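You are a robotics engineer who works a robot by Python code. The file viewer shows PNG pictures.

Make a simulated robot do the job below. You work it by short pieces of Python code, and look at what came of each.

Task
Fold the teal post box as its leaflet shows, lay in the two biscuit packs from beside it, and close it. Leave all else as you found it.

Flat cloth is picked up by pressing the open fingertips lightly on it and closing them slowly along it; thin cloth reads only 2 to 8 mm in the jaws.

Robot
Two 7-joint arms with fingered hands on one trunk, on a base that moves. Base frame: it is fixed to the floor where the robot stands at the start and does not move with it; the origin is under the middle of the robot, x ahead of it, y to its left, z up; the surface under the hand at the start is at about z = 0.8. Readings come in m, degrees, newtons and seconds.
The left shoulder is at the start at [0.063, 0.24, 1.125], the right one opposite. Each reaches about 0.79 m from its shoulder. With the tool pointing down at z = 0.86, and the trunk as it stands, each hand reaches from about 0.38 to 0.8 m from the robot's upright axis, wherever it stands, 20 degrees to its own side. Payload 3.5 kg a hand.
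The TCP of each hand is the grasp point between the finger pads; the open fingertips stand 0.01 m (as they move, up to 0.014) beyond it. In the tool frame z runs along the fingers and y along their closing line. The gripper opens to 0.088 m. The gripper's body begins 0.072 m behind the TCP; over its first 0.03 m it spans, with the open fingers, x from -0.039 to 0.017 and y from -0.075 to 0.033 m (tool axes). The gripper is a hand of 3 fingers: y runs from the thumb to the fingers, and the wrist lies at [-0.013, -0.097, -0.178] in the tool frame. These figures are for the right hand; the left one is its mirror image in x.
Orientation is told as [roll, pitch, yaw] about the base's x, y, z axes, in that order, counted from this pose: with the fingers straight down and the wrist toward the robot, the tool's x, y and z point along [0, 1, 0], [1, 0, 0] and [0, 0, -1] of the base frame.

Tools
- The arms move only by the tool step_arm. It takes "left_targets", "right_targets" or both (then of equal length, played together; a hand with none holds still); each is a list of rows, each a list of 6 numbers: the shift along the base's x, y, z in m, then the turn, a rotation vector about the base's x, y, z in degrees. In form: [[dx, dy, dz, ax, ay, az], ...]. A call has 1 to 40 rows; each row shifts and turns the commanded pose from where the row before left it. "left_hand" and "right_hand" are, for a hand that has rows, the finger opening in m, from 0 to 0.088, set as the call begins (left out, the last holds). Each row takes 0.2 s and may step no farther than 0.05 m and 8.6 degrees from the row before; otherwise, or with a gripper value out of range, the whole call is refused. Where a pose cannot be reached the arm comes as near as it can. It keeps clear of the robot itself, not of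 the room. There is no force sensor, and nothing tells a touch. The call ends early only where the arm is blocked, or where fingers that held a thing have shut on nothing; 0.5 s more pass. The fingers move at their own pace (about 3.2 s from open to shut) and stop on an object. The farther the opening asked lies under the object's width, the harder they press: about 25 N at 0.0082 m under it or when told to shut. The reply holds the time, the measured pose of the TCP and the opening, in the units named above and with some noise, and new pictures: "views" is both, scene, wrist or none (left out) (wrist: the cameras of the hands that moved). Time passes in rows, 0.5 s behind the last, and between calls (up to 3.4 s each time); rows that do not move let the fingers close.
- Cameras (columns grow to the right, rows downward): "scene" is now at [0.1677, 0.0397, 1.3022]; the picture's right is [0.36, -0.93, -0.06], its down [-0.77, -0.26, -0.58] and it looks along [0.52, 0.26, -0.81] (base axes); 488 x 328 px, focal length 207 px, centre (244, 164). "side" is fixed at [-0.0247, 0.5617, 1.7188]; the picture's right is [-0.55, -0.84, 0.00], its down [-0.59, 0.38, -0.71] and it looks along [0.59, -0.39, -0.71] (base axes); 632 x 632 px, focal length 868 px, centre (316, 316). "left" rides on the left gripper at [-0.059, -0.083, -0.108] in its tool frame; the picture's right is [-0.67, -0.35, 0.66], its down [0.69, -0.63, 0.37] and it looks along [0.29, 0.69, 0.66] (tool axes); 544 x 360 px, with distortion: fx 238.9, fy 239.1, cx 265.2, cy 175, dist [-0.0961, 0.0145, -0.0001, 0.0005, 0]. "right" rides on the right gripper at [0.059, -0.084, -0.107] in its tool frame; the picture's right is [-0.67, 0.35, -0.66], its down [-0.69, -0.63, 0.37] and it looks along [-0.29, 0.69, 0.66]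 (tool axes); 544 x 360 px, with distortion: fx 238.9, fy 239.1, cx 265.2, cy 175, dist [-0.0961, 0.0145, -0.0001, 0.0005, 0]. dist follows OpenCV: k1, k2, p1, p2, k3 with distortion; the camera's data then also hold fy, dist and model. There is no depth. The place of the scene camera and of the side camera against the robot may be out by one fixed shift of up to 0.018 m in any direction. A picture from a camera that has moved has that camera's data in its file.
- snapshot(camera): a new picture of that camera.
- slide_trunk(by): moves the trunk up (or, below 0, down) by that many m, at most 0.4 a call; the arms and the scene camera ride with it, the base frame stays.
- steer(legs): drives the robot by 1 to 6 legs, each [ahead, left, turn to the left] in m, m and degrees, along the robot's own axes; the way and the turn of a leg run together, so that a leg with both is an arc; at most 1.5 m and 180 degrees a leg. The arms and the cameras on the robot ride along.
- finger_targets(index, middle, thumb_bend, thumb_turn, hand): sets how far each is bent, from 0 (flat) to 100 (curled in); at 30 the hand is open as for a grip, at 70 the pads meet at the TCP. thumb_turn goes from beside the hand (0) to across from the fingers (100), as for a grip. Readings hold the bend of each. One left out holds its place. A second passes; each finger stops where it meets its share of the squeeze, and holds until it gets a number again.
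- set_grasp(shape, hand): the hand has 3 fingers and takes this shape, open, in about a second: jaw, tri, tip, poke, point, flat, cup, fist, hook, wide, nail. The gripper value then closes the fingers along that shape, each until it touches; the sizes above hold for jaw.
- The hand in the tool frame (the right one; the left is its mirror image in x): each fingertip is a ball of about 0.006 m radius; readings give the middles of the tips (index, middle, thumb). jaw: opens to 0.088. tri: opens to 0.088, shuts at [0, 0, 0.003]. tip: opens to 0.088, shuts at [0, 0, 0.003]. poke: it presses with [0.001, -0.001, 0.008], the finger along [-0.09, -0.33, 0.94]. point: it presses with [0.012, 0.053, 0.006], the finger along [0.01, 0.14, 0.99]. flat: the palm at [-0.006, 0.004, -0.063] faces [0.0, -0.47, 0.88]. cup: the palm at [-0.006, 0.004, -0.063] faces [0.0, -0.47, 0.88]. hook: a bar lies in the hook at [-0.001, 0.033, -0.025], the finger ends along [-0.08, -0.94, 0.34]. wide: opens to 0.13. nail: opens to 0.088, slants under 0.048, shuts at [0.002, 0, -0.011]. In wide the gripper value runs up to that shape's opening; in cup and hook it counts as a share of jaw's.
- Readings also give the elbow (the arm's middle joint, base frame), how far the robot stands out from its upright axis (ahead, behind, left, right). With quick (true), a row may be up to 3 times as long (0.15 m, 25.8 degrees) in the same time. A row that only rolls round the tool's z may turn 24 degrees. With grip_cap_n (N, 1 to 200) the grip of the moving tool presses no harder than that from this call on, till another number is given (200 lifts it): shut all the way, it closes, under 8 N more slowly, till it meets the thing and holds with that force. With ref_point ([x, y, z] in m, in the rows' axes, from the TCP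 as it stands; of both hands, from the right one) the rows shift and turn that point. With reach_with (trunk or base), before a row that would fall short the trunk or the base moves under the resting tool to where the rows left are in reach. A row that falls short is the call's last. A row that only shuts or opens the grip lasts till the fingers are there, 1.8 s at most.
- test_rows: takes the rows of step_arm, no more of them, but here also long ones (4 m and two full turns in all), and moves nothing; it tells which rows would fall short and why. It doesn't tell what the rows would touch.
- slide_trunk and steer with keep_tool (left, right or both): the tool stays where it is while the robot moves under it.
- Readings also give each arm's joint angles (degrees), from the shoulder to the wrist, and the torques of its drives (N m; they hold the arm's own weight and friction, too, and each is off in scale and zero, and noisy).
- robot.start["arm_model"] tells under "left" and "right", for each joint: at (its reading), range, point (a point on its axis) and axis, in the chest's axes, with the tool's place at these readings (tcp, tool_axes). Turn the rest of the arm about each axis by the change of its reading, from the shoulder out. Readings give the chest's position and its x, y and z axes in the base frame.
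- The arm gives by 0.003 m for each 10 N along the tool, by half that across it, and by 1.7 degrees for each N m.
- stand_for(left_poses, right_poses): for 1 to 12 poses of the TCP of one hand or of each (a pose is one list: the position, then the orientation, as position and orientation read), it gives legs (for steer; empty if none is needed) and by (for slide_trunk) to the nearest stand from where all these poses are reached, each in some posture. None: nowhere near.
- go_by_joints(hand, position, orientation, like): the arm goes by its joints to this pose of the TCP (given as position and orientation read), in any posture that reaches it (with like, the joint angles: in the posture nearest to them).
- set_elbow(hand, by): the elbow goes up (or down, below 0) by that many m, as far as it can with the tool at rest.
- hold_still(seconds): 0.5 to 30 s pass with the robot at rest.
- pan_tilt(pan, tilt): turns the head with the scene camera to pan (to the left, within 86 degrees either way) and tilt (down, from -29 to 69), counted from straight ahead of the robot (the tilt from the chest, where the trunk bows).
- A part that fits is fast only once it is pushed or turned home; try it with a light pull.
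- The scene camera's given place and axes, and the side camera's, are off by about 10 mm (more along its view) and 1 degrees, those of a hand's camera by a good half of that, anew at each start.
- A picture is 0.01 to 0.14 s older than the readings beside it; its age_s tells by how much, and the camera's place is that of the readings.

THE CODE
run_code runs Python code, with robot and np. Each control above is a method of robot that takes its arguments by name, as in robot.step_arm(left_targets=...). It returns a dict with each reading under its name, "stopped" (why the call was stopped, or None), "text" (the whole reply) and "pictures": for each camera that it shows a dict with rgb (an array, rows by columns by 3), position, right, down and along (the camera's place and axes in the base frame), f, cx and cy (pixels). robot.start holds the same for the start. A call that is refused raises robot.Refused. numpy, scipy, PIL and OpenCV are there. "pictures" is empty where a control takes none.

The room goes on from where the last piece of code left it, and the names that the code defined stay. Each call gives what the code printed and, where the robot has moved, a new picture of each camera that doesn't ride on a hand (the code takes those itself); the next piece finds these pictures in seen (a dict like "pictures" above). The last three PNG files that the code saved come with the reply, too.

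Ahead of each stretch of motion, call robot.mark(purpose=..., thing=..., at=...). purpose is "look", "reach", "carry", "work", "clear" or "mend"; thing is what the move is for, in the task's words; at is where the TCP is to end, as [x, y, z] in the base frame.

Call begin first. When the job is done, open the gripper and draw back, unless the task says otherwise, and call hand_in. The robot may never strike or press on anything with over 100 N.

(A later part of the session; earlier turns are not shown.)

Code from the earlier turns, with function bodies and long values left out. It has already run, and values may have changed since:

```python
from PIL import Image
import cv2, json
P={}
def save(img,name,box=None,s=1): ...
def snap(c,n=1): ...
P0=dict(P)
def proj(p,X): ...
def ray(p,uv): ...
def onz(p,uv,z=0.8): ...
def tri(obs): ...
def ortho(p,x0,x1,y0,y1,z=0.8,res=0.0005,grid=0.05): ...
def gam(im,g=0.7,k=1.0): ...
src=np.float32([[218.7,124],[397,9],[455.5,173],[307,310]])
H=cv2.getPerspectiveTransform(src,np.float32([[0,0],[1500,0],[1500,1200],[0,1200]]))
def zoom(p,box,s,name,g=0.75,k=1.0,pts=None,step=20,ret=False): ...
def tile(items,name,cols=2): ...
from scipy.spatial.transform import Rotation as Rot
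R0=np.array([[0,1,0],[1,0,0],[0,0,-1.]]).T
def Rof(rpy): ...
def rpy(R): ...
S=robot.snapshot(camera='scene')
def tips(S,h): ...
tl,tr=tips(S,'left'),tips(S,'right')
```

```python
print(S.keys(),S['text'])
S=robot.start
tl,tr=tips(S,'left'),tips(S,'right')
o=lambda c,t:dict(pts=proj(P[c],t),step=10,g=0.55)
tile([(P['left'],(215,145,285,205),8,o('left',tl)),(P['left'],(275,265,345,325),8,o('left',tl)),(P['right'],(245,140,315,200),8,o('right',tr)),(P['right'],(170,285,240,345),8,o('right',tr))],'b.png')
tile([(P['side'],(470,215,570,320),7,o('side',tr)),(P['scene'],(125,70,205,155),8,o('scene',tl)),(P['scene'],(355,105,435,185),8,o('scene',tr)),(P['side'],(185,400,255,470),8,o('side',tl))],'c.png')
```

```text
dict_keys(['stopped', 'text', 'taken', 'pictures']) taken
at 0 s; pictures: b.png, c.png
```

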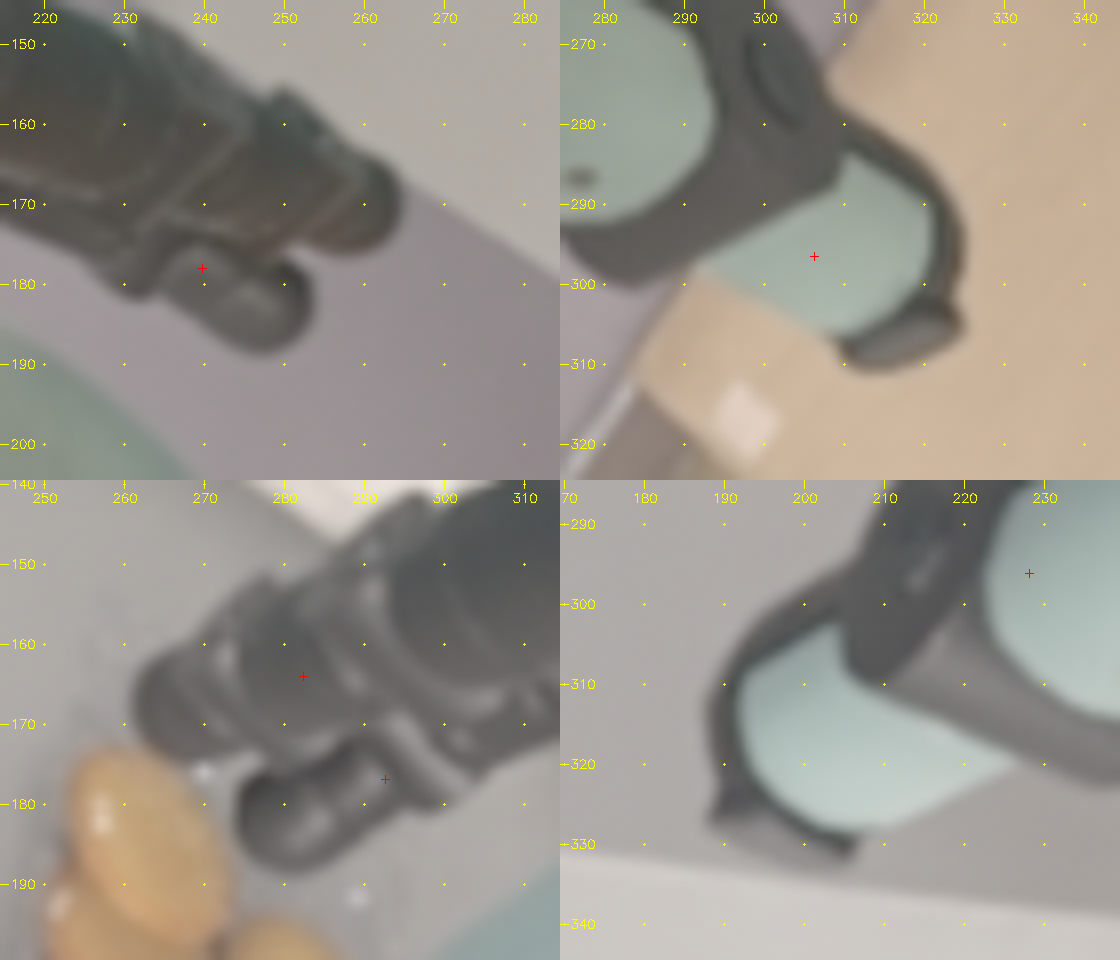

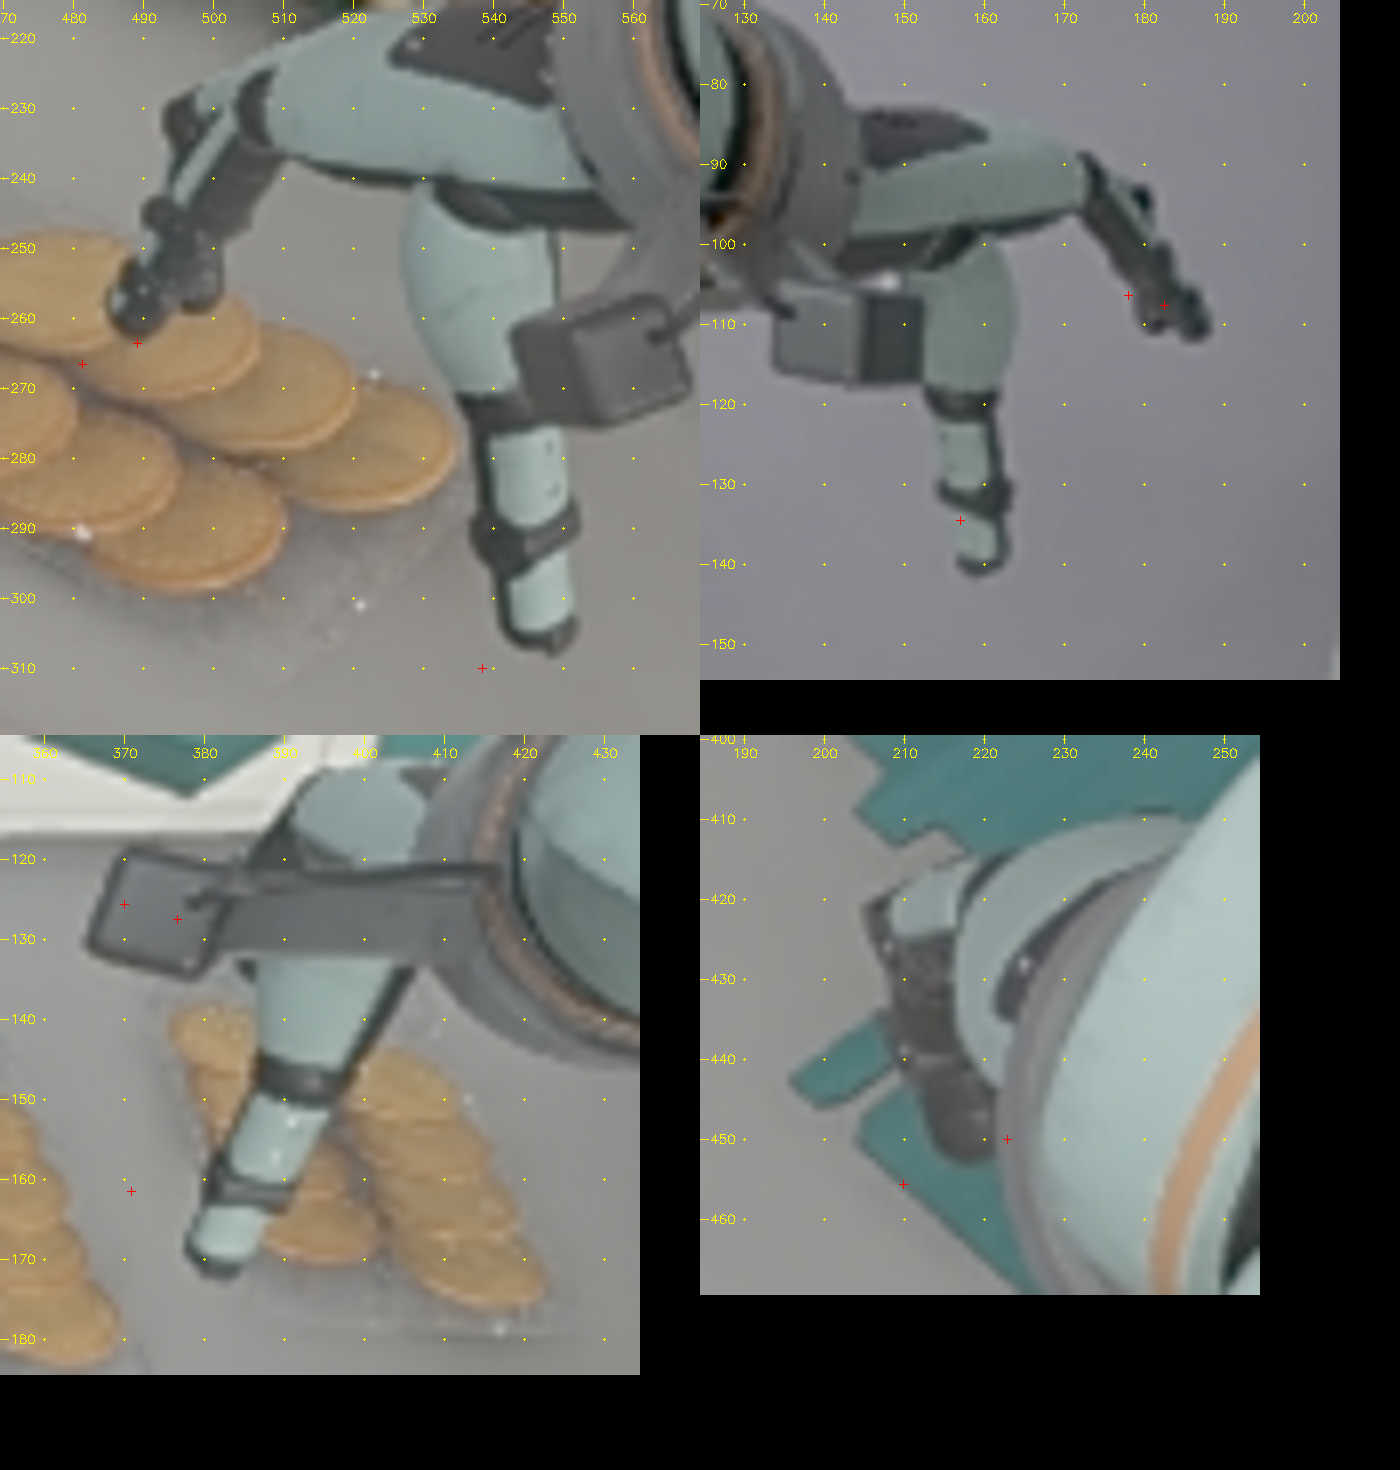

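```python
from scipy.optimize import least_squares
F={'flapR':dict(side=(228,275.5),left=(313.5,31.5),right=(187.7,20.8),scene=(297.2,91.7)),
'flapL':dict(side=(140,332.3),left=(269.7,92),scene=(253.6,89.5)),
'lidR':dict(side=(253.5,283.8),left=(330,26),right=(185,35),scene=(301.2,99)),
'lidL':dict(side=(149,353),left=(274.8,102),scene=(247.7,96.5)),
'lugRf':dict(side=(319.3,325),left=(384.3,23.7),right=(154.3,73.4)),
'lugRn':dict(side=(324.3,329),left=(390,24),right=(150.6,77.5)),
'lugLf':dict(side=(203.6,409),left=(309.7,125.2)),
'lugLn':dict(side=(209,413.5),left=(313.9,127.6)),
'hookRt':dict(side=(357,322.3),right=(168.5,105.3),left=(417.3,4.2),scene=(317.3,132.5)),
'hookRb':dict(side=(336.3,338.5),right=(141.8,85.5),left=(402,25),scene=(303.5,131.7)),
'hookLt':dict(side=(195.5,442.7),left=(306.8,152.8),scene=(225.5,125.3)),
'baseRR':dict(side=(339,344.5),right=(133,87.5),left=(406,28)),
'slotRr':dict(side=(396,407),left=(488.3,52),right=(39,143.3),scene=(291.8,167)),
'slotRl':dict(side=(378.3,421.7),left=(471.7,75.5),right=(1.5,122),scene=(278.5,165.8)),
'slotLr':dict(side=(336.5,457.3),left=(433.5,127.3),scene=(251.8,163)),
'slotLl':dict(left=(415.3,151.3),scene=(239.5,161.7)),
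'earRi':dict(side=(446.7,420.2),right=(23.6,211.6),scene=(302.5,187.2)),
'earRo':dict(side=(462.8,405),right=(62.5,230.3),scene=(316,188.5)),
'earLi':dict(side=(334.3,520),left=(449,198),scene=(225,178.1)),
'earLo':dict(side=(314,538.3),left=(428,223.5),scene=(214.2,177.1)),
'innR':dict(side=(469,442.8),scene=(299.2,201.7)),
'innL':dict(side=(365.8,539),left=(497.7,216),scene=(224.4,192)),
'leaf':dict(side=(306.7,309.3),left=(371.3,20.3),right=(170,66),scene=(306.5,117.4)),
'tabFL':dict(scene=(192.3,209.3),side=(359.5,614.5),left=(514,326)),
}
K=[('left',P['left'],tl[0],(258,170),1.),('left',P['left'],tl[1],(247,182),1.),('left',P['left'],tl[2],(314,297.5),3),
('right',P['right'],tr[0],(268,167.5),1.),('right',P['right'],tr[1],(281,181.5),1.),('right',P['right'],tr[2],(200,316.5),3),
('side',P['side'],tr[0],(489,258.5),.8),('side',P['side'],tr[1],(497.5,255.3),.8),('side',P['side'],tr[2],(546,302.5),1.2),('side',P['side'],tl[1],(218,448),1),
('scene',P['scene'],tl[0],(186,109.8),.6),('scene',P['scene'],tl[1],(181.3,109),.6),('scene',P['scene'],tl[2],(160,138),1),('scene',P['scene'],tr[2],(381.5,168),1)]
CN=['scene','side','left','right']
def corr(p,c6):
    B=np.stack([p['right'],p['down'],p['along']],1)
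    U,_,Vt=np.linalg.svd(B); B=U@Vt
    B2=B@Rot.from_rotvec(c6[3:6]).as_matrix()
    q=dict(p); q['position']=p['position']+B@c6[:3]; q['right'],q['down'],q['along']=B2.T
    return q
names=list(F)
X0=np.array([tri([(P[c],uv) for c,uv in F[n].items()])[0] for n in names])
def res(v):
    C={c:v[6*i:6*i+6] for i,c in enumerate(CN)}; X=v[24:].reshape(-1,3)
    Q={c:corr(P0[c],C[c]) for c in CN}; r=[]
    for n,x in zip(names,X):
        for c,uv in F[n].items(): r+=list((proj(Q[c],x)-uv)/0.4)
    for c,p,x,uv,s in K: r+=list((proj(corr(p,C[c]),x)-uv)/s)
    for c in CN:
        s=(0.015,0.017) if c in('scene','side') else (0.006,0.01)
        r+=list(C[c][:3]/s[0])+list(C[c][3:]/s[1])
    zs=[X[names.index(n),2] for n in ['baseRR','slotRr','slotRl','slotLr','slotLl']]
    r+=list((zs-np.mean(zs))/0.0005)
    return np.array(r)
sol=least_squares(res,np.r_[np.zeros(24),X0.ravel()],loss='soft_l1',x_scale=0.01)
CAL={c:sol.x[6*i:6*i+6] for i,c in enumerate(CN)}
np.set_printoptions(precision=4,suppress=True,linewidth=160)
for c in CN: print(c,CAL[c][:3],np.degrees(CAL[c][3:]))
XF=dict(zip(names,sol.x[24:].reshape(-1,3)))
Q={c:corr(P0[c],CAL[c]) for c in CN}
for n in names: print(n,XF[n],[np.round(proj(Q[c],XF[n])-uv,1).tolist() for c,uv in F[n].items()])
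for c,p,x,uv,s in K: print(c,proj(corr(p,CAL[c]),x)-uv)
```

```text
scene [-0.0111 -0.0099  0.0143] [ 0.1359  0.0248 -0.4079]
side [-0.0021 -0.0084 -0.0017] [-0.9878 -0.3991 -0.149 ]
left [-0.0042 -0.0031 -0.0063] [-0.0222 -0.17   -0.6176]
right [ 0.0094 -0.0031  0.0118] [-0.0063  0.3868  0.2859]
flapR [0.8865 0.1465 0.7999] [[0.1, 0.0], [-0.2, 0.0], [0.1, 0.0], [-0.1, 0.2]]
flapL [0.8508 0.3123 0.799 ] [[0.0, -0.2], [-0.0, 0.2], [-0.1, 0.2]]
lidR [0.8486 0.1222 0.7996] [[0.2, 0.1], [-0.1, 0.3], [0.4, -0.2], [-0.0, 0.0]]
lidL [0.8058 0.3188 0.7995] [[0.1, 0.0], [-0.0, 0.2], [0.2, -0.4]]
lugRf [0.7203 0.0847 0.7999] [[-0.1, -0.1], [0.1, 0.0], [-0.0, -0.0]]
lugRn [0.7098 0.0822 0.7991] [[0.3, -0.0], [-0.2, 0.1], [0.0, -0.0]]
lugLf [0.6742 0.2999 0.7988] [[-0.0, 0.0], [-0.0, -0.0]]
lugLn [0.6639 0.2973 0.7979] [[-0.0, 0.2], [-0.0, -0.4]]
hookRt [0.6948 0.0351 0.7998] [[-0.1, 0.0], [-0.1, -0.0], [-0.1, -0.1], [0.2, 0.3]]
hookRb [0.6856 0.078  0.7994] [[-0.2, -0.6], [-0.4, 0.3], [0.0, -0.0], [0.0, 0.1]]
hookLt [0.6301 0.3346 0.7997] [[-0.1, -0.1], [0.1, -0.0], [-0.2, 0.2]]
baseRR [0.6728 0.0814 0.7995] [[-0.0, -0.2], [0.0, -0.1], [0.2, 0.2]]
slotRr [0.5367 0.0798 0.7995] [[0.0, -0.4], [0.0, 0.1], [-0.0, 0.1], [-0.1, -0.1]]
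slotRl [0.5287 0.1151 0.7995] [[-0.2, 0.3], [0.1, -0.1], [-0.0, -0.0], [0.5, -0.1]]
slotLr [0.5117 0.193  0.7995] [[-0.2, 0.0], [0.1, -0.0], [0.1, -0.0]]
slotLl [0.5039 0.229  0.7996] [[-0.0, 0.1], [0.2, 0.0]]
earRi [0.4819 0.0367 0.7996] [[-0.1, -0.1], [-0.0, 0.2], [-0.1, -0.1]]
earRo [0.4892 0.0024 0.8002] [[0.4, 0.1], [0.0, -0.2], [-0.1, 0.0]]
earLi [0.4364 0.2457 0.8005] [[0.1, -0.1], [-0.1, 0.1], [0.1, -0.0]]
earLo [0.4301 0.2792 0.7978] [[-0.1, 0.2], [0.2, -0.3], [-0.4, -0.1]]
innR [0.4374 0.0349 0.7989] [[0.0, 0.0], [0.0, -0.1]]
innL [0.3952 0.2286 0.8003] [[-0.2, -0.1], [0.1, 0.1], [0.2, 0.1]]
leaf [0.7571 0.0836 0.7997] [[-0.1, 0.5], [-0.1, -0.7], [0.0, 0.2], [-0.1, -0.3]]
tabFL [0.3218 0.2875 0.7994] [[-0.0, -0.2], [0.4, 0.1], [-0.1, 0.0]]
left [0.647  0.1437]
left [-0.3793 -0.3791]
left [-2.1576 -0.8885]
right [0.6853 0.0632]
right [-0.9159 -0.2885]
right [ 2.0397 -0.5014]
side [ 0.2564 -0.001 ]
side [-0.3471  0.0909]
side [0.2382 0.0121]
side [ 0.1287 -0.2788]
scene [-0.2199  0.4797]
scene [-0.177  -0.1066]
scene [-0.4082  0.1332]
scene [0.1139 0.3502]
at 0 s; pictures: none, as the robot has not moved
```

```python
def Rz(a): return Rot.from_euler('z',a,degrees=True).as_matrix()
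def Rx(a): return Rot.from_euler('x',a,degrees=True).as_matrix()
def Ry(a): return Rot.from_euler('y',a,degrees=True).as_matrix()
BO=np.r_[((XF['slotRr']+XF['slotRl']+XF['slotLr']+XF['slotLl'])/4)[:2],0.798]; BA=12.25
BO=BO-Rz(BA)@[0.005,0,0]
def W(b): return BO+np.asarray(b,float)@Rz(BA).T/1000
def Bx(w): return (np.asarray(w,float)-BO)@Rz(BA)*1000
for n in names: print(n,np.round(Bx(XF[n]),1))
def borth(p,u0,u1,v0,v1,h=1.5,res=0.25,grid=20,g=0.7,k=1.0):
    us=np.arange(u1,u0,-res); vs=np.arange(v1,v0,-res)
    G=np.stack(list(np.meshgrid(us,vs,indexing='ij'))+[np.full((len(us),len(vs)),h)],-1)
    uv=np.nan_to_num(proj(p,W(G)),nan=-99).astype(np.float32)
    im=np.ascontiguousarray(cv2.remap(gam(p['rgb'],g,k).astype(np.float32),uv[...,0],uv[...,1],cv2.INTER_CUBIC).clip(0,255).astype(np.uint8))
    for x in np.arange(np.ceil(u0/grid)*grid,u1,grid):
        r=int(round((u1-x)/res)); cv2.putText(im,'%d'%x,(0,r+4),0,0.45,(255,255,0),1)
        for y in np.arange(np.ceil(v0/grid)*grid,v1,grid):
            c=int(round((v1-y)/res)); cv2.drawMarker(im,(c,r),(255,255,0),0,5,1)
    for y in np.arange(np.ceil(v0/grid)*grid,v1,grid):
        c=int(round((v1-y)/res)); cv2.putText(im,'%d'%y,(c-12,12),0,0.45,(255,255,0),1)
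    return im
save(borth(Q['left'],-120,380,-170,170,res=0.35),'a.png')
save(borth(Q['right'],-100,220,-330,0,res=0.25),'b.png')
save(borth(Q['side'],-160,440,-560,260,res=0.6,grid=40,k=1.2),'c.png')
```

```text
flapR [361.3 -85.3   1.9]
flapL [361.6  84.4   1. ]
lidR [ 319.1 -100.9    1.6]
lidL [319.  100.3   1.5]
lugRf [ 185.8 -110.4    1.9]
lugRn [ 175.  -110.6    1.1]
lugLf [186.4 109.7   0.8]
lugLn [175.7 109.3  -0.1]
hookRt [ 150.3 -153.5    1.8]
hookRb [ 150.4 -109.6    1.4]
hookLt [150.7 153.    1.7]
baseRR [ 138.7 -103.5    1.5]
slotRr [  5.3 -76.2   1.5]
slotRl [  5.  -40.    1.5]
slotLr [ 4.8 39.7  1.5]
slotLl [ 4.9 76.6  1.6]
earRi [ -57.4 -106.7    1.6]
earRo [ -57.5 -141.8    2.2]
earLi [-57.5 107.2   2.5]
earLo [-56.5 141.3  -0.2]
innR [-101.2  -99.     0.9]
innL [-101.4   99.2    2.3]
leaf [ 221.5 -119.3    1.7]
tabFL [-160.7  172.4    1.4]
at 0 s; pictures: a.png, b.png, c.png
```

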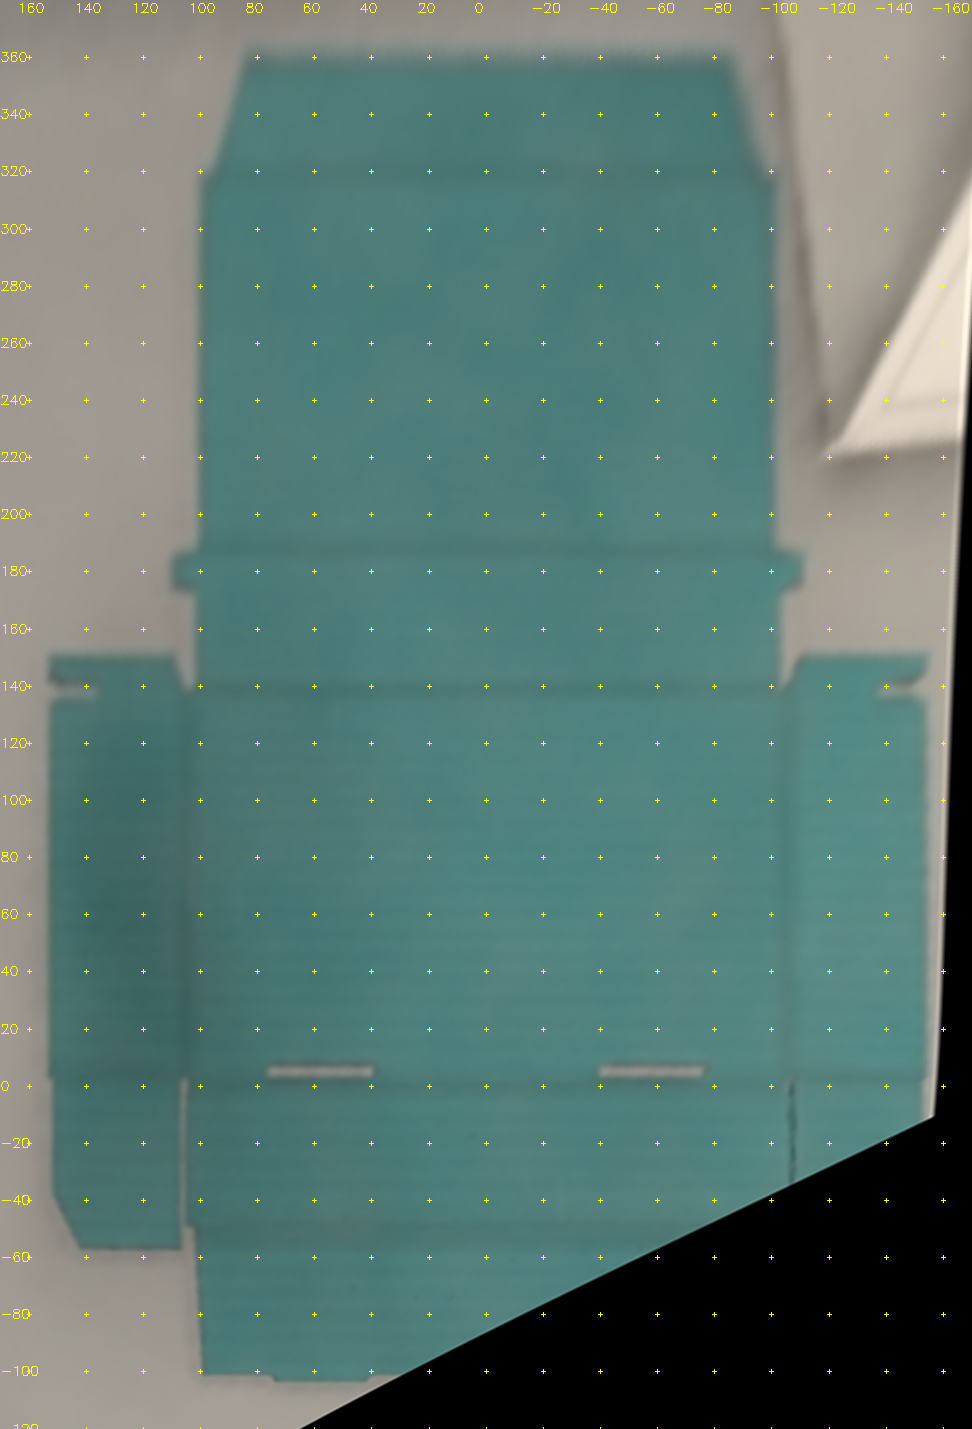

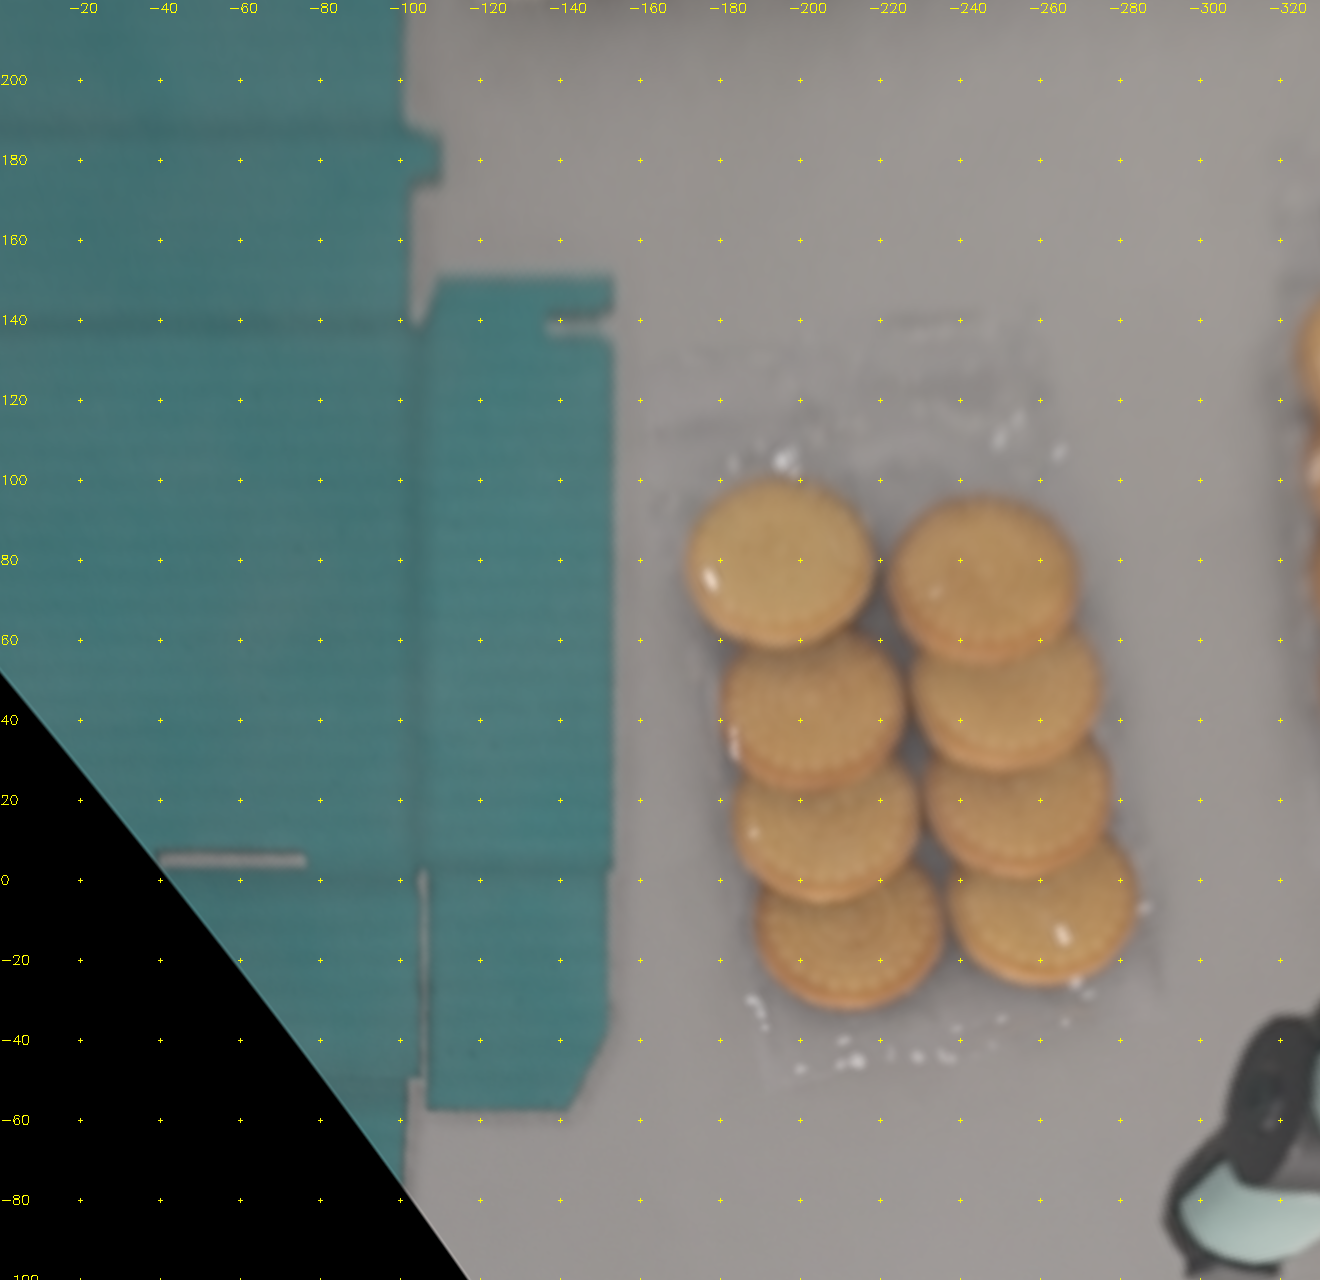

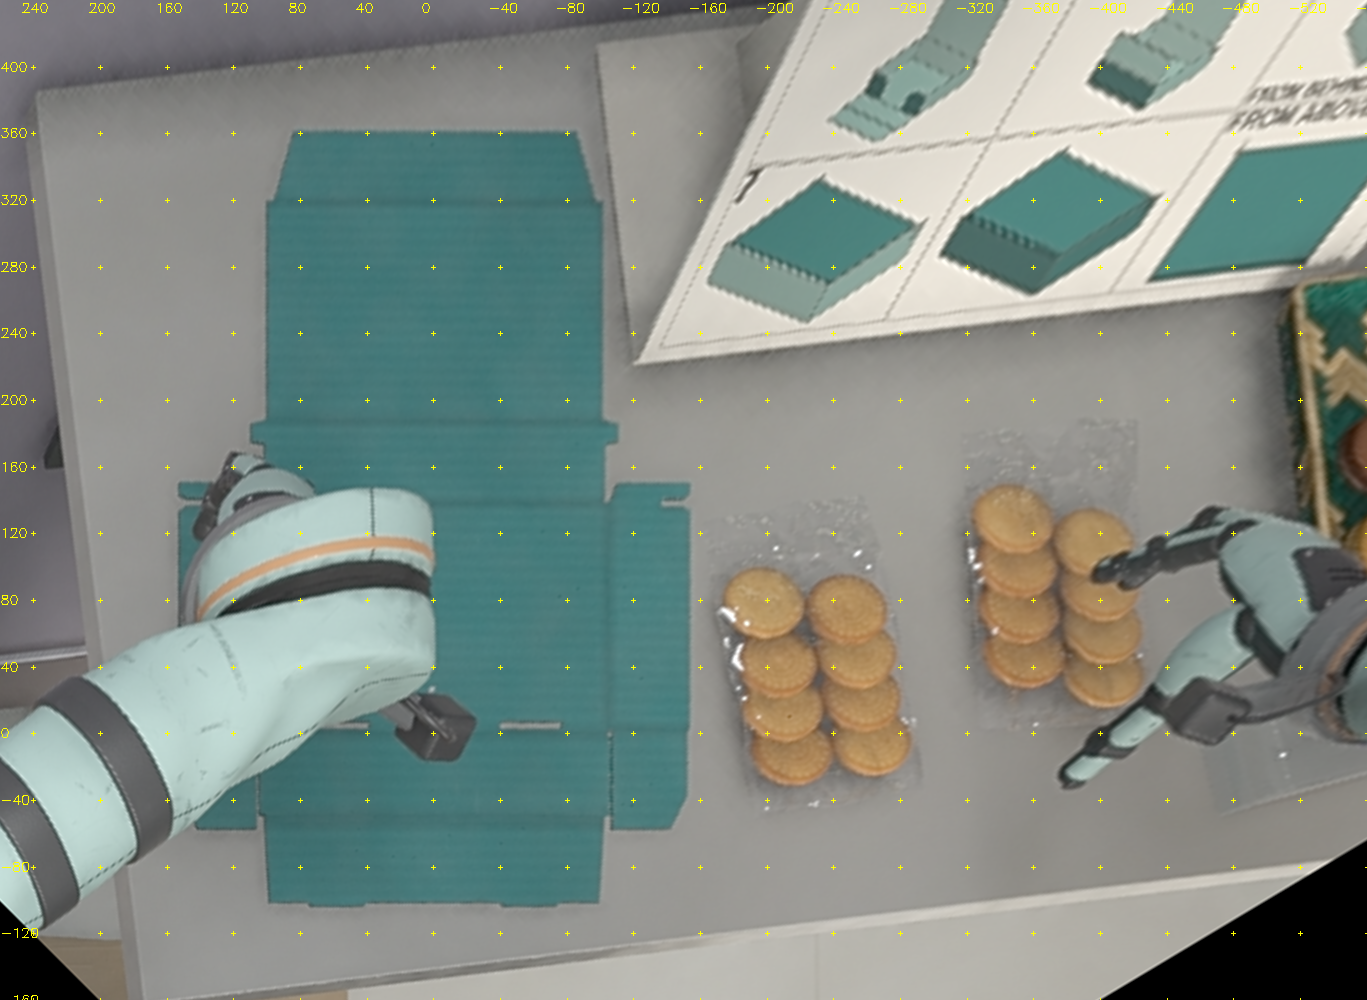

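```python
AM=robot.start['arm_model']
def fk(h,q,S_=None):
    S_=S_ or S
    m=AM[h]; R=np.eye(3); t=np.zeros(3); pts=[]
    for a,p,ax,qi in zip(m['at'],m['point'],m['axis'],q):
        p=np.array(p);ax=np.array(ax)/np.linalg.norm(ax)
        pts.append(R@p+t)
        Ri=Rot.from_rotvec(ax*np.radians(qi-a)).as_matrix()
        t=R@(p-Ri@p)+t; R=R@Ri
    C=np.array(S_['chest axes']).T; c=np.array(S_['chest position'])
    return c+C@(R@m['tcp']+t), C@R@np.array(m['tool_axes']).T, c+np.array(pts)@C.T
def ik(h,p,R,q0):
    lo,hi=np.array(AM[h]['range']).T
    def f(q):
        a,B,_=fk(h,q); return np.r_[(a-p)*1000,np.degrees(Rot.from_matrix(B@R.T).as_rotvec())*3,(q-q0)*0.01]
    s=least_squares(f,np.clip(q0,lo+1,hi-1),bounds=(lo,hi)); return s.x,np.linalg.norm(s.fun[:6])
for h in('left','right'): print(fk(h,S[h+'_joint angles'])[0],S[h+'_position'])
def RB(yaw,pitch=0,lean=0):
    "tool axes in box frame; pitch>0 tilts z toward tool +y; lean>0 tips the hand toward the robot (about v)"
    return Ry(-lean)@Rz(yaw)@Ry(-pitch)@R0
def pose(b,Rb,tp=(0,0,0)):
    R=Rz(BA)@Rb; return W(b)-R@np.array(tp)/1000,R
def row(a,b): return list(b[0]-a[0])+list(np.degrees(Rot.from_matrix(b[1]@a[1].T).as_rotvec()))
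CMD={h:(np.array(S[h+'_position']),Rof([0,0,0])) for h in('left','right')}
th=(0,-30,-5)
seq={'left':[pose((170,118,60),RB(-90,20),th),pose((170,112,3),RB(-90,20),th),pose((128,92,42),RB(-90,20,50),th),pose((70,160,3),RB(-90,20),th),pose((70,110,35),RB(-90,0),th),pose((-105,30,3),RB(0,15),th)],
'right':[pose((60,-20,60),RB(60)),pose((60,-20,10),RB(90)),pose((20,-160,3),RB(90,15),th),pose((40,-110,35),RB(90,0),th),pose((-105,-30,3),RB(0,15),th),pose((40,-230,10),RB(90))]}
for h in seq:
    q=np.array(S[h+'_joint angles']); cur=CMD[h]; rows=[]
    for ps in seq[h]:
        r_=np.array(row(cur,ps))
        for t in np.linspace(0.2,1,5):
            q,e=ik(h,cur[0]+t*r_[:3],Rot.from_rotvec(np.radians(t*r_[3:])).as_matrix()@cur[1],q)
        print(h,np.round(q),round(e,1),fk(h,q)[2][3]); rows.append([float(x) for x in r_]); cur=ps
    print(robot.test_rows(**{h+'_targets':rows})['text'])
```

```text
[0.4335 0.3497 0.9786] [0.4364, 0.3519, 0.9807]
[ 0.5108 -0.0845  0.9706] [0.5149, -0.0823, 0.9716]
left [ 76.  36. -36.  11. 146. -99. -70.] 13.8 [0.3586 0.329  1.0678]
left [ 72.  35. -58.  11. 164. -89. -79.] 23.5 [0.3522 0.3235 1.0405]
left [  42.   58.  -41.   81.  138.  -33. -118.] 0.0 [0.2323 0.459  0.9981]
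left [ 55.  60. -57.  58. 164. -75. -75.] 0.0 [0.2654 0.4523 1.0359]
left [ 70.  61. -72.  72. 140. -64. -51.] 0.0 [0.2991 0.4368 1.0865]
left [  21.   35.  -41.  129.   22. -110.  101.] 0.0 [0.1525 0.3864 0.8762]
left hand would fall short: row 1, 2, 3 (row 1: the arm is stretched; short by 0.014 m and 4.0 degrees; another posture of the arm reaches the last pose; with reach_with the robot looks for a place from which the rows are in reach)
left fingertips at the last pose, as now bent (base frame): [[0.483, 0.171, 0.813], [0.481, 0.185, 0.813], [0.388, 0.155, 0.789]]
right [ 107.   14. -110.   66.  -90.   21. -172.] 37.9 [ 0.3764 -0.1714  1.1612]
right [  95.   -7. -126.   11. -164.  -66.  -69.] 23.1 [ 0.3363 -0.0936  1.0635]
right [  91.   19. -113.   39. -161.  -67.  -86.] 0.0 [ 0.3771 -0.219   1.0825]
right [  98.    3. -123.   23. -164.  -71.  -69.] 0.0 [ 0.3624 -0.135   1.0949]
right [ 125.   -5. -131.   98. -156.   67.  -47.] 0.0 [ 0.3217 -0.0607  1.2085]
right [  95.   19. -130.   29. -155.  -77.  -82.] 0.0 [ 0.3798 -0.2184  1.0989]
right hand would fall short: row 1, 2, 3, 4, 5, 6 (row 1: joint 7 at its end (1 is at the shoulder); short by 0.057 m and 16.0 degrees; another posture of the arm reaches the last pose; with reach_with the robot looks for a place from which the rows are in reach)
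right fingertips at the last pose, as now bent (base frame): [[0.586, -0.017, 0.806], [0.599, -0.014, 0.805], [0.612, -0.113, 0.807]]
at 0 s; pictures: scene, side
```

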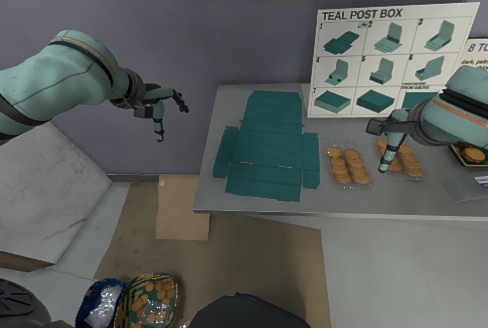

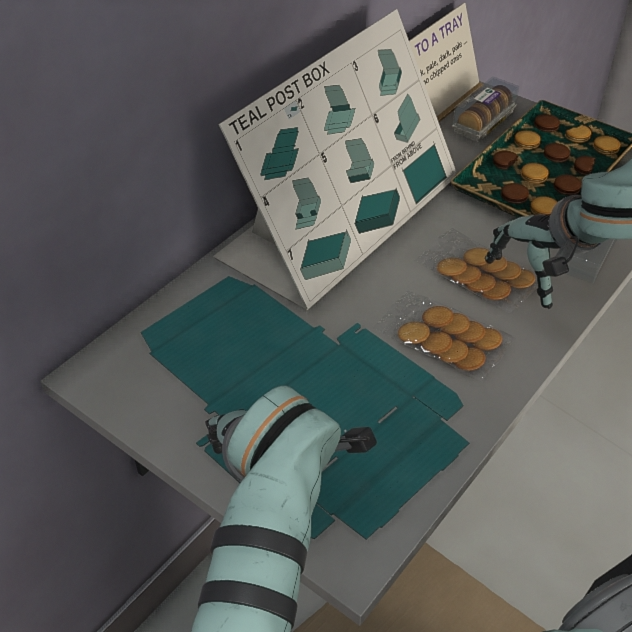

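```python
def simS(u,v,hd):
    p=W((u,v,0)); p[2]=0
    return {'chest position':p+Rz(hd)@(np.array(S['chest position'])-[0.0028,0,0]),'chest axes':np.array(S['chest axes'])@Rz(hd).T}
def ikall(h,ps,S_,n=12,sign=None):
    lo,hi=np.array(AM[h]['range']).T; mid=(lo+hi)/2; out=[]
    rng=np.random.default_rng(0)
    def f(q):
        a,B,_=fk(h,q,S_); return np.r_[(a-ps[0])*1000,np.degrees(Rot.from_matrix(B@ps[1].T).as_rotvec())*3,((q-mid)/(hi-lo)*2)**3]
    sg=1 if h=='left' else -1
    for q0 in ([40,50,-30*sg,90,120*sg,-80*sg,-30*sg],[40,50,-30*sg,90,60*sg,-80*sg,70*sg],[40,50,-30*sg,90,0,80*sg,70*sg]):
        s=least_squares(f,q0,bounds=(lo,hi),max_nfev=40); out.append((s.cost,np.linalg.norm(s.fun[:6]),s.x))
    return out
seq['left'].append(pose((-40,112,3),RB(-90,20),th))
for st in [(-440,-10,12.25),(-410,-10,12.25)]:
    S_=simS(*st); print(st)
    for h in seq:
        for ps in seq[h]:
            o_=ikall(h,ps,S_); b=min(o_[:2],key=lambda t:t[0])
            print(' ',h,np.round(Bx(ps[0])),round(b[1],1),np.round(b[2]),'| alt',round(o_[2][1],1),np.round(o_[2][2]))
print(robot.stand_for(**{h+'_poses':[[float(x) for x in np.r_[p,rpy(R)]] for p,R in seq[h]] for h in seq})['text'])
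save(gam(P0['scene']['rgb']),'a.png',None,2.5)
```

```text
(-440, -10, 12.25)
  left [170.  88.  66.] 0.0 [  64.   22.  -13.   45.  118. -102.  -48.] | alt 0.0 [ 76.  38. -66.  46. -64.  77.  71.]
  left [170.  82.   9.] 0.0 [ 65.  19. -16.  31. 118. -96. -61.] | alt 0.0 [ 74.  29. -66.  32. -64.  80.  61.]
  left [124.  62.  46.] 0.0 [ 71.  57. -86.  95.  23.  10.  -9.] | alt 0.0 [ 58.  54. -66.  95. -57.  14.  60.]
  left [ 70. 130.   9.] 0.0 [ 40.  34. -19.  77. 122. -93. -45.] | alt 0.0 [ 58.  54. -62.  78. -63.  61.  79.]
  left [70. 80. 30.] 0.0 [ 55.  38. -39.  86. 109. -88. -23.] | alt 0.0 [ 76.  51. -77.  87. -84.  56. 113.]
  left [-75.  30.   6.] 0.0 [   9.    9.  -49.  129.   -1. -105.   77.] | alt 0.0 [  11.   11.  -50.  129.    1. -107.   81.]
  left [-40.  82.   9.] 0.0 [ 28.  42. -29. 107. 112. -73. -36.] | alt 0.0 [ 53.  62. -67. 109. -71.  38. 103.]
  right [ 60. -20.  60.] 0.0 [  96.   46.  -98.  100. -114.   34. -163.] | alt 0.0 [ 50.  22. -32.  99.  77. -95.  23.]
  right [ 60. -20.  10.] 0.0 [  63.   32.  -54.   82. -116.   73.  119.] | alt 0.0 [ 51.  18. -29.  81.  93. -98. -17.]
  right [  20. -130.    6.] 0.0 [  41.   47.  -37.   94. -101.   72.   99.] | alt 0.0 [ 32.  30. -16.  94. 111. -97. -32.]
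  right [ 40. -80.  30.] 0.0 [  53.   38.  -42.   93. -123.   85.  114.] | alt 0.0 [  47.   29.  -29.   93.  102. -100.  -14.]
  right [-75. -30.   6.] 0.0 [ 128.   -4. -135.  125. -164.   89.  -29.] | alt 0.0 [  13.    8.  -52.  126.    0. -109.   83.]
  right [  40. -230.   10.] 0.0 [  44.   55.  -37.   91. -109.   85.   94.] | alt 0.0 [  37.   42.  -17.   90.  114. -106.  -29.]
(-410, -10, 12.25)
  left [170.  88.  66.] 0.0 [ 57.  26. -17.  60. 120. -99. -41.] | alt 0.0 [ 72.  45. -66.  61. -63.  69.  79.]
  left [170.  82.   9.] 0.0 [ 57.  26. -25.  52. 122. -90. -54.] | alt 0.0 [ 68.  38. -64.  52. -64.  70.  72.]
  left [124.  62.  46.] 0.0 [ 31.  35. -27. 101.  92. -48. -82.] | alt 0.0 [ 58.  58. -71. 102. -60.   7.  68.]
  left [ 70. 130.   9.] 0.0 [ 36.  39. -23.  86. 123. -86. -44.] | alt 0.0 [ 56.  59. -64.  87. -61.  55.  82.]
  left [70. 80. 30.] 0.0 [ 52.  42. -42.  94. 108. -84. -19.] | alt 0.0 [ 75.  54. -78.  95. -87.  53. 120.]
  left [-75.  30.   6.] 0.0 [   3.    8.  -52.  132.   -7. -103.   75.] | alt 0.0 [   3.    8.  -52.  132.   -7. -104.   76.]
  left [-40.  82.   9.] 0.0 [ 24.  44. -29. 114. 109. -72. -34.] | alt 0.0 [ 51.  65. -68. 115. -74.  34. 108.]
  right [ 60. -20.  60.] 0.0 [  93.   48.  -94.  107. -125.   40. -157.] | alt 0.0 [ 49.  27. -37. 106.  77. -93.  29.]
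  right [ 60. -20.  10.] 0.0 [  60.   35.  -55.   91. -119.   72.  125.] | alt 0.0 [ 49.  23. -35.  90.  94. -93. -12.]
  right [  20. -130.    6.] 0.0 [  32.   43.  -28.  102. -111.   79.  100.] | alt 0.0 [ 28.  34. -18. 101. 111. -92. -30.]
  right [ 40. -80.  30.] 0.0 [  52.   42.  -45.  101. -123.   81.  120.] | alt 0.0 [ 45.  33. -33. 101. 102. -96. -10.]
  right [-75. -30.   6.] 0.0 [ 128.   -8. -132.  128. -164.   95.  -28.] | alt 0.0 [  12.   10.  -58.  129.   -0. -114.   89.]
  right [  40. -230.   10.] 0.0 [  38.   56.  -32.   99. -112.   86.   97.] | alt 0.0 [  32.   44.  -17.   98.  114. -103.  -27.]
legs: [[0.15, 0.075, 0.0]]
by: 0.0
at 0 s; pictures: scene, side, a.png
```

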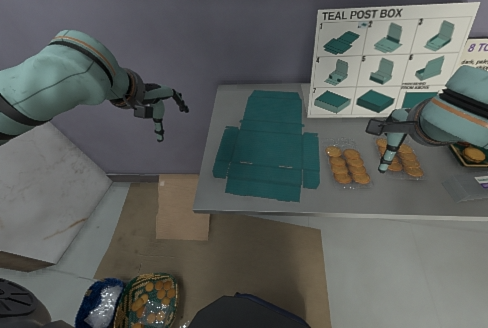

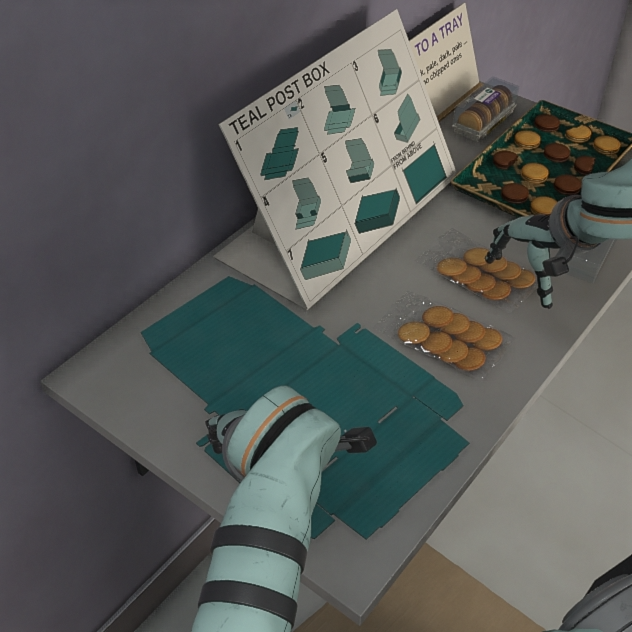

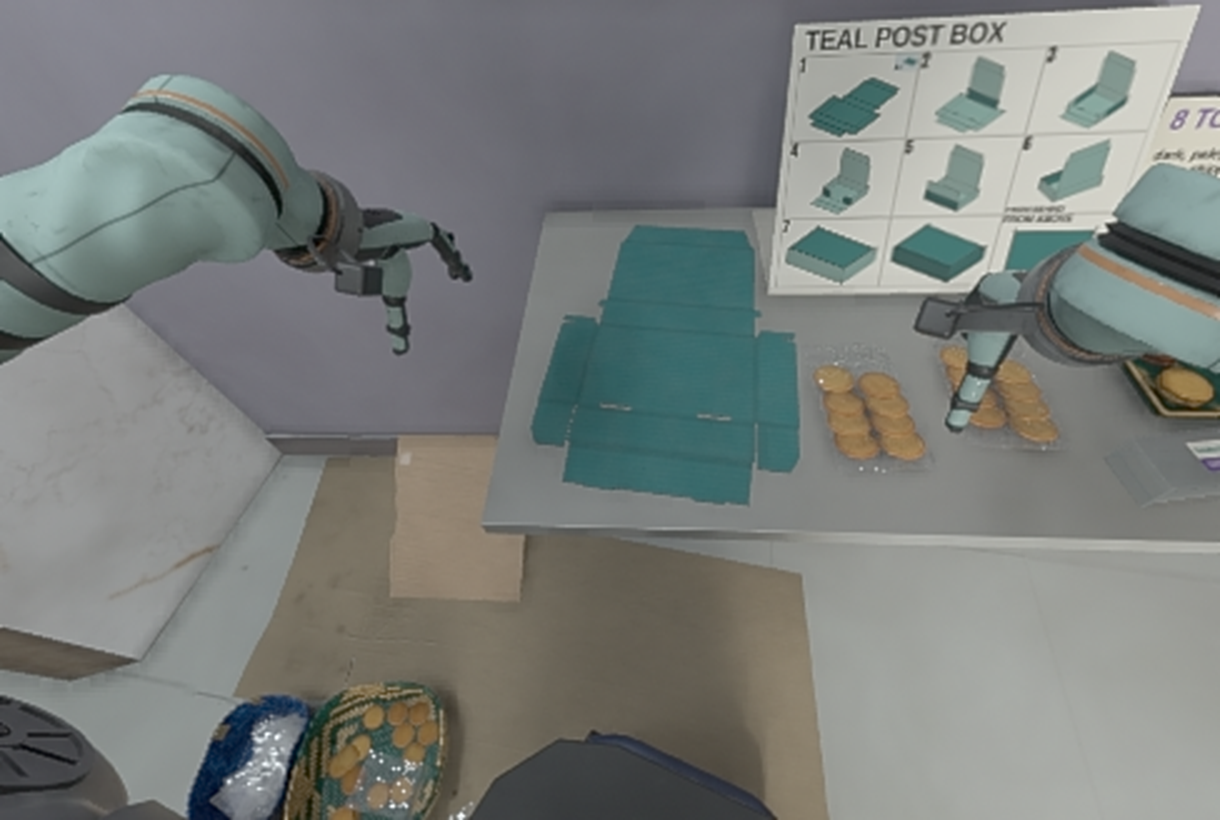

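```python
S_=simS(-425,-10,12.25)
ps=pose((70,-45,120),RB(90,0,20))
o_=ikall('right',ps,S_); print([(round(a,1),round(b,1),np.round(c)) for a,b,c in o_])
qR=o_[2][2]
q0=np.array(S['right_joint angles'])
for t in np.linspace(0,1,11):
    q=q0+(qR-q0)*t
    print(round(t,1),fk('right',q)[0],fk('right',q)[2][5],'| after',np.round(Bx(fk('right',q,S_)[0])), 'left', np.round(Bx(fk('left',S['left_joint angles'],S_)[0])))
print('leaflet top-left',Bx(tri([(Q['side'],(218.7,124)),(Q['scene'],(318,10))])[0]))
print(W((-425,-10,0)))
```

```text
[(np.float64(0.2), np.float64(0.0), array([  63.,   44.,  -47.,  109., -132.,   75.,  131.])), (np.float64(0.3), np.float64(0.0), array([  61.,   41.,  -43.,  109., -135.,   80.,  128.])), (np.float64(0.0), np.float64(0.0), array([ 54.,  32., -32., 108.,  89., -93.,  -7.]))]
0.0 [ 0.5108 -0.0845  0.9706] [ 0.4137 -0.0972  1.1483] | after [ 83. -94. 173.] left [  6. 340. 181.]
0.1 [ 0.4451 -0.0016  0.9568] [ 0.4108 -0.082   1.1399] | after [ 17. -12. 159.] left [  6. 340. 181.]
0.2 [0.3934 0.0738 0.9912] [ 0.4084 -0.07    1.1337] | after [-34.  64. 193.] left [  6. 340. 181.]
0.3 [0.3777 0.1262 1.0582] [ 0.4073 -0.0615  1.1293] | after [-50. 116. 260.] left [  6. 340. 181.]
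0.4 [0.4061 0.1459 1.1275] [ 0.4079 -0.057   1.1263] | after [-22. 136. 330.] left [  6. 340. 181.]
0.5 [0.4673 0.1329 1.1677] [ 0.4106 -0.057   1.124 ] | after [ 39. 123. 370.] left [  6. 340. 181.]
0.6 [0.5353 0.0974 1.1606] [ 0.4156 -0.0617  1.1215] | after [108.  87. 363.] left [  6. 340. 181.]
0.7 [0.5818 0.0542 1.1093] [ 0.4226 -0.0715  1.1177] | after [154.  44. 311.] left [  6. 340. 181.]
0.8 [0.5888 0.0158 1.0348] [ 0.4312 -0.0864  1.1117] | after [161.   6. 237.] left [  6. 340. 181.]
0.9 [ 0.5559 -0.0129  0.9645] [ 0.4404 -0.1066  1.1026] | after [128. -23. 167.] left [  6. 340. 181.]
1.0 [ 0.4978 -0.035   0.918 ] [ 0.449  -0.1319  1.0895] | after [ 70. -45. 120.] left [  6. 340. 181.]
leaflet top-left [ 371.4447 -103.5877  264.6473]
[0.1022 0.0532 0.798 ]
at 0 s; pictures: none, as the robot has not moved
```

```python
L=lambda a:[float(x) for x in a]
def upd(r):
    global S
    S=r
    if r['stopped']: print('STOPPED',r['stopped'])
    return r
robot.mark(purpose='reach',thing='teal post box',at=L(ps[0]))
r=upd(robot.steer(legs=[[0.104,0.042,12.25]])); print(r['text'])
r=upd(robot.go_by_joints(hand='right',position=L(ps[0]),orientation=L(rpy(ps[1])),like=L(qR))); print(r['text'])
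```

```text
time: 1.8
left_position: [0.45, 0.4895, 0.9804]
left_orientation: [-0.1, 0.2, 12.3]
left_width: 0.0876
left_shape: jaw
left_bend: [30.0, 30.0, 30.0, 97.0]
left_fingertips: [[-0.0054, 0.0485, 0.0022], [0.0091, 0.0503, 0.0031], [0.0003, -0.0497, 0.0007]]
left_joint angles: [13.9, 84.2, 6.0, 129.8, 92.3, -88.9, 71.0]
left_joint torques: [5.83, 11.13, 5.24, 0.12, -0.17, -0.01, 0.12]
left_elbow: [0.0965, 0.6036, 1.1001]
right_position: [0.6184, 0.0813, 0.9729]
right_orientation: [-0.1, 0.1, 12.2]
right_width: 0.0876
right_shape: jaw
right_bend: [30.0, 30.0, 30.0, 97.0]
right_fingertips: [[0.0054, 0.0498, 0.0013], [-0.0083, 0.0499, 0.0026], [0.0, -0.0505, 0.0006]]
right_joint angles: [118.1, 53.3, -104.7, 116.0, -136.1, 74.0, -102.7]
right_joint torques: [11.53, 2.65, 4.42, -1.62, -0.38, -0.25, 0.03]
right_elbow: [0.5008, -0.2156, 1.2644]
trunk travel left (down, up): [-0.208, 0.246]
robot x, y, heading: [0.0999, 0.0536, 12.4]
stands out: [0.577, 0.245, 0.608, 0.415]
chest position: [0.1202, 0.0583, 1.1345]
chest axes: [[0.964, 0.2101, -0.163], [-0.2131, 0.977, -0.0008], [0.1591, 0.0355, 0.9866]]
head pan, tilt: [21.6, 45.7]
time: 6.3
left_position: [0.4504, 0.4898, 0.98]
left_orientation: [-0.1, 0.2, 12.3]
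left_width: 0.0876
left_shape: jaw
left_bend: [30.0, 30.0, 30.0, 97.0]
left_fingertips: [[-0.0054, 0.0485, 0.0022], [0.0091, 0.0503, 0.0031], [0.0003, -0.0497, 0.0007]]
left_joint angles: [14.0, 84.2, 5.8, 129.7, 92.2, -88.8, 70.9]
left_joint torques: [6.16, 11.06, 5.5, 0.1, -0.1, -0.01, 0.12]
left_elbow: [0.0982, 0.6058, 1.1001]
right_position: [0.5925, 0.1245, 0.9179]
right_orientation: [-19.9, 0.0, 102.4]
right_width: 0.0877
right_shape: jaw
right_bend: [30.0, 30.0, 30.0, 97.0]
right_fingertips: [[0.0054, 0.0498, 0.0013], [-0.0083, 0.0499, 0.0026], [0.0, -0.0505, 0.0006]]
right_joint angles: [54.6, 34.9, -34.2, 109.1, 89.6, -90.0, -7.4]
right_joint torques: [10.44, 2.8, 4.21, 2.36, 0.05, 0.31, 0.03]
right_elbow: [0.4706, -0.2296, 0.9719]
trunk travel left (down, up): [-0.208, 0.246]
robot x, y, heading: [0.0997, 0.0534, 12.4]
stands out: [0.516, 0.245, 0.608, 0.426]
chest position: [0.1203, 0.0584, 1.1346]
chest axes: [[0.964, 0.21, -0.1632], [-0.213, 0.977, -0.001], [0.1592, 0.0357, 0.9866]]
head pan, tilt: [21.6, 45.7]
at 6 s; pictures: scene, side
```

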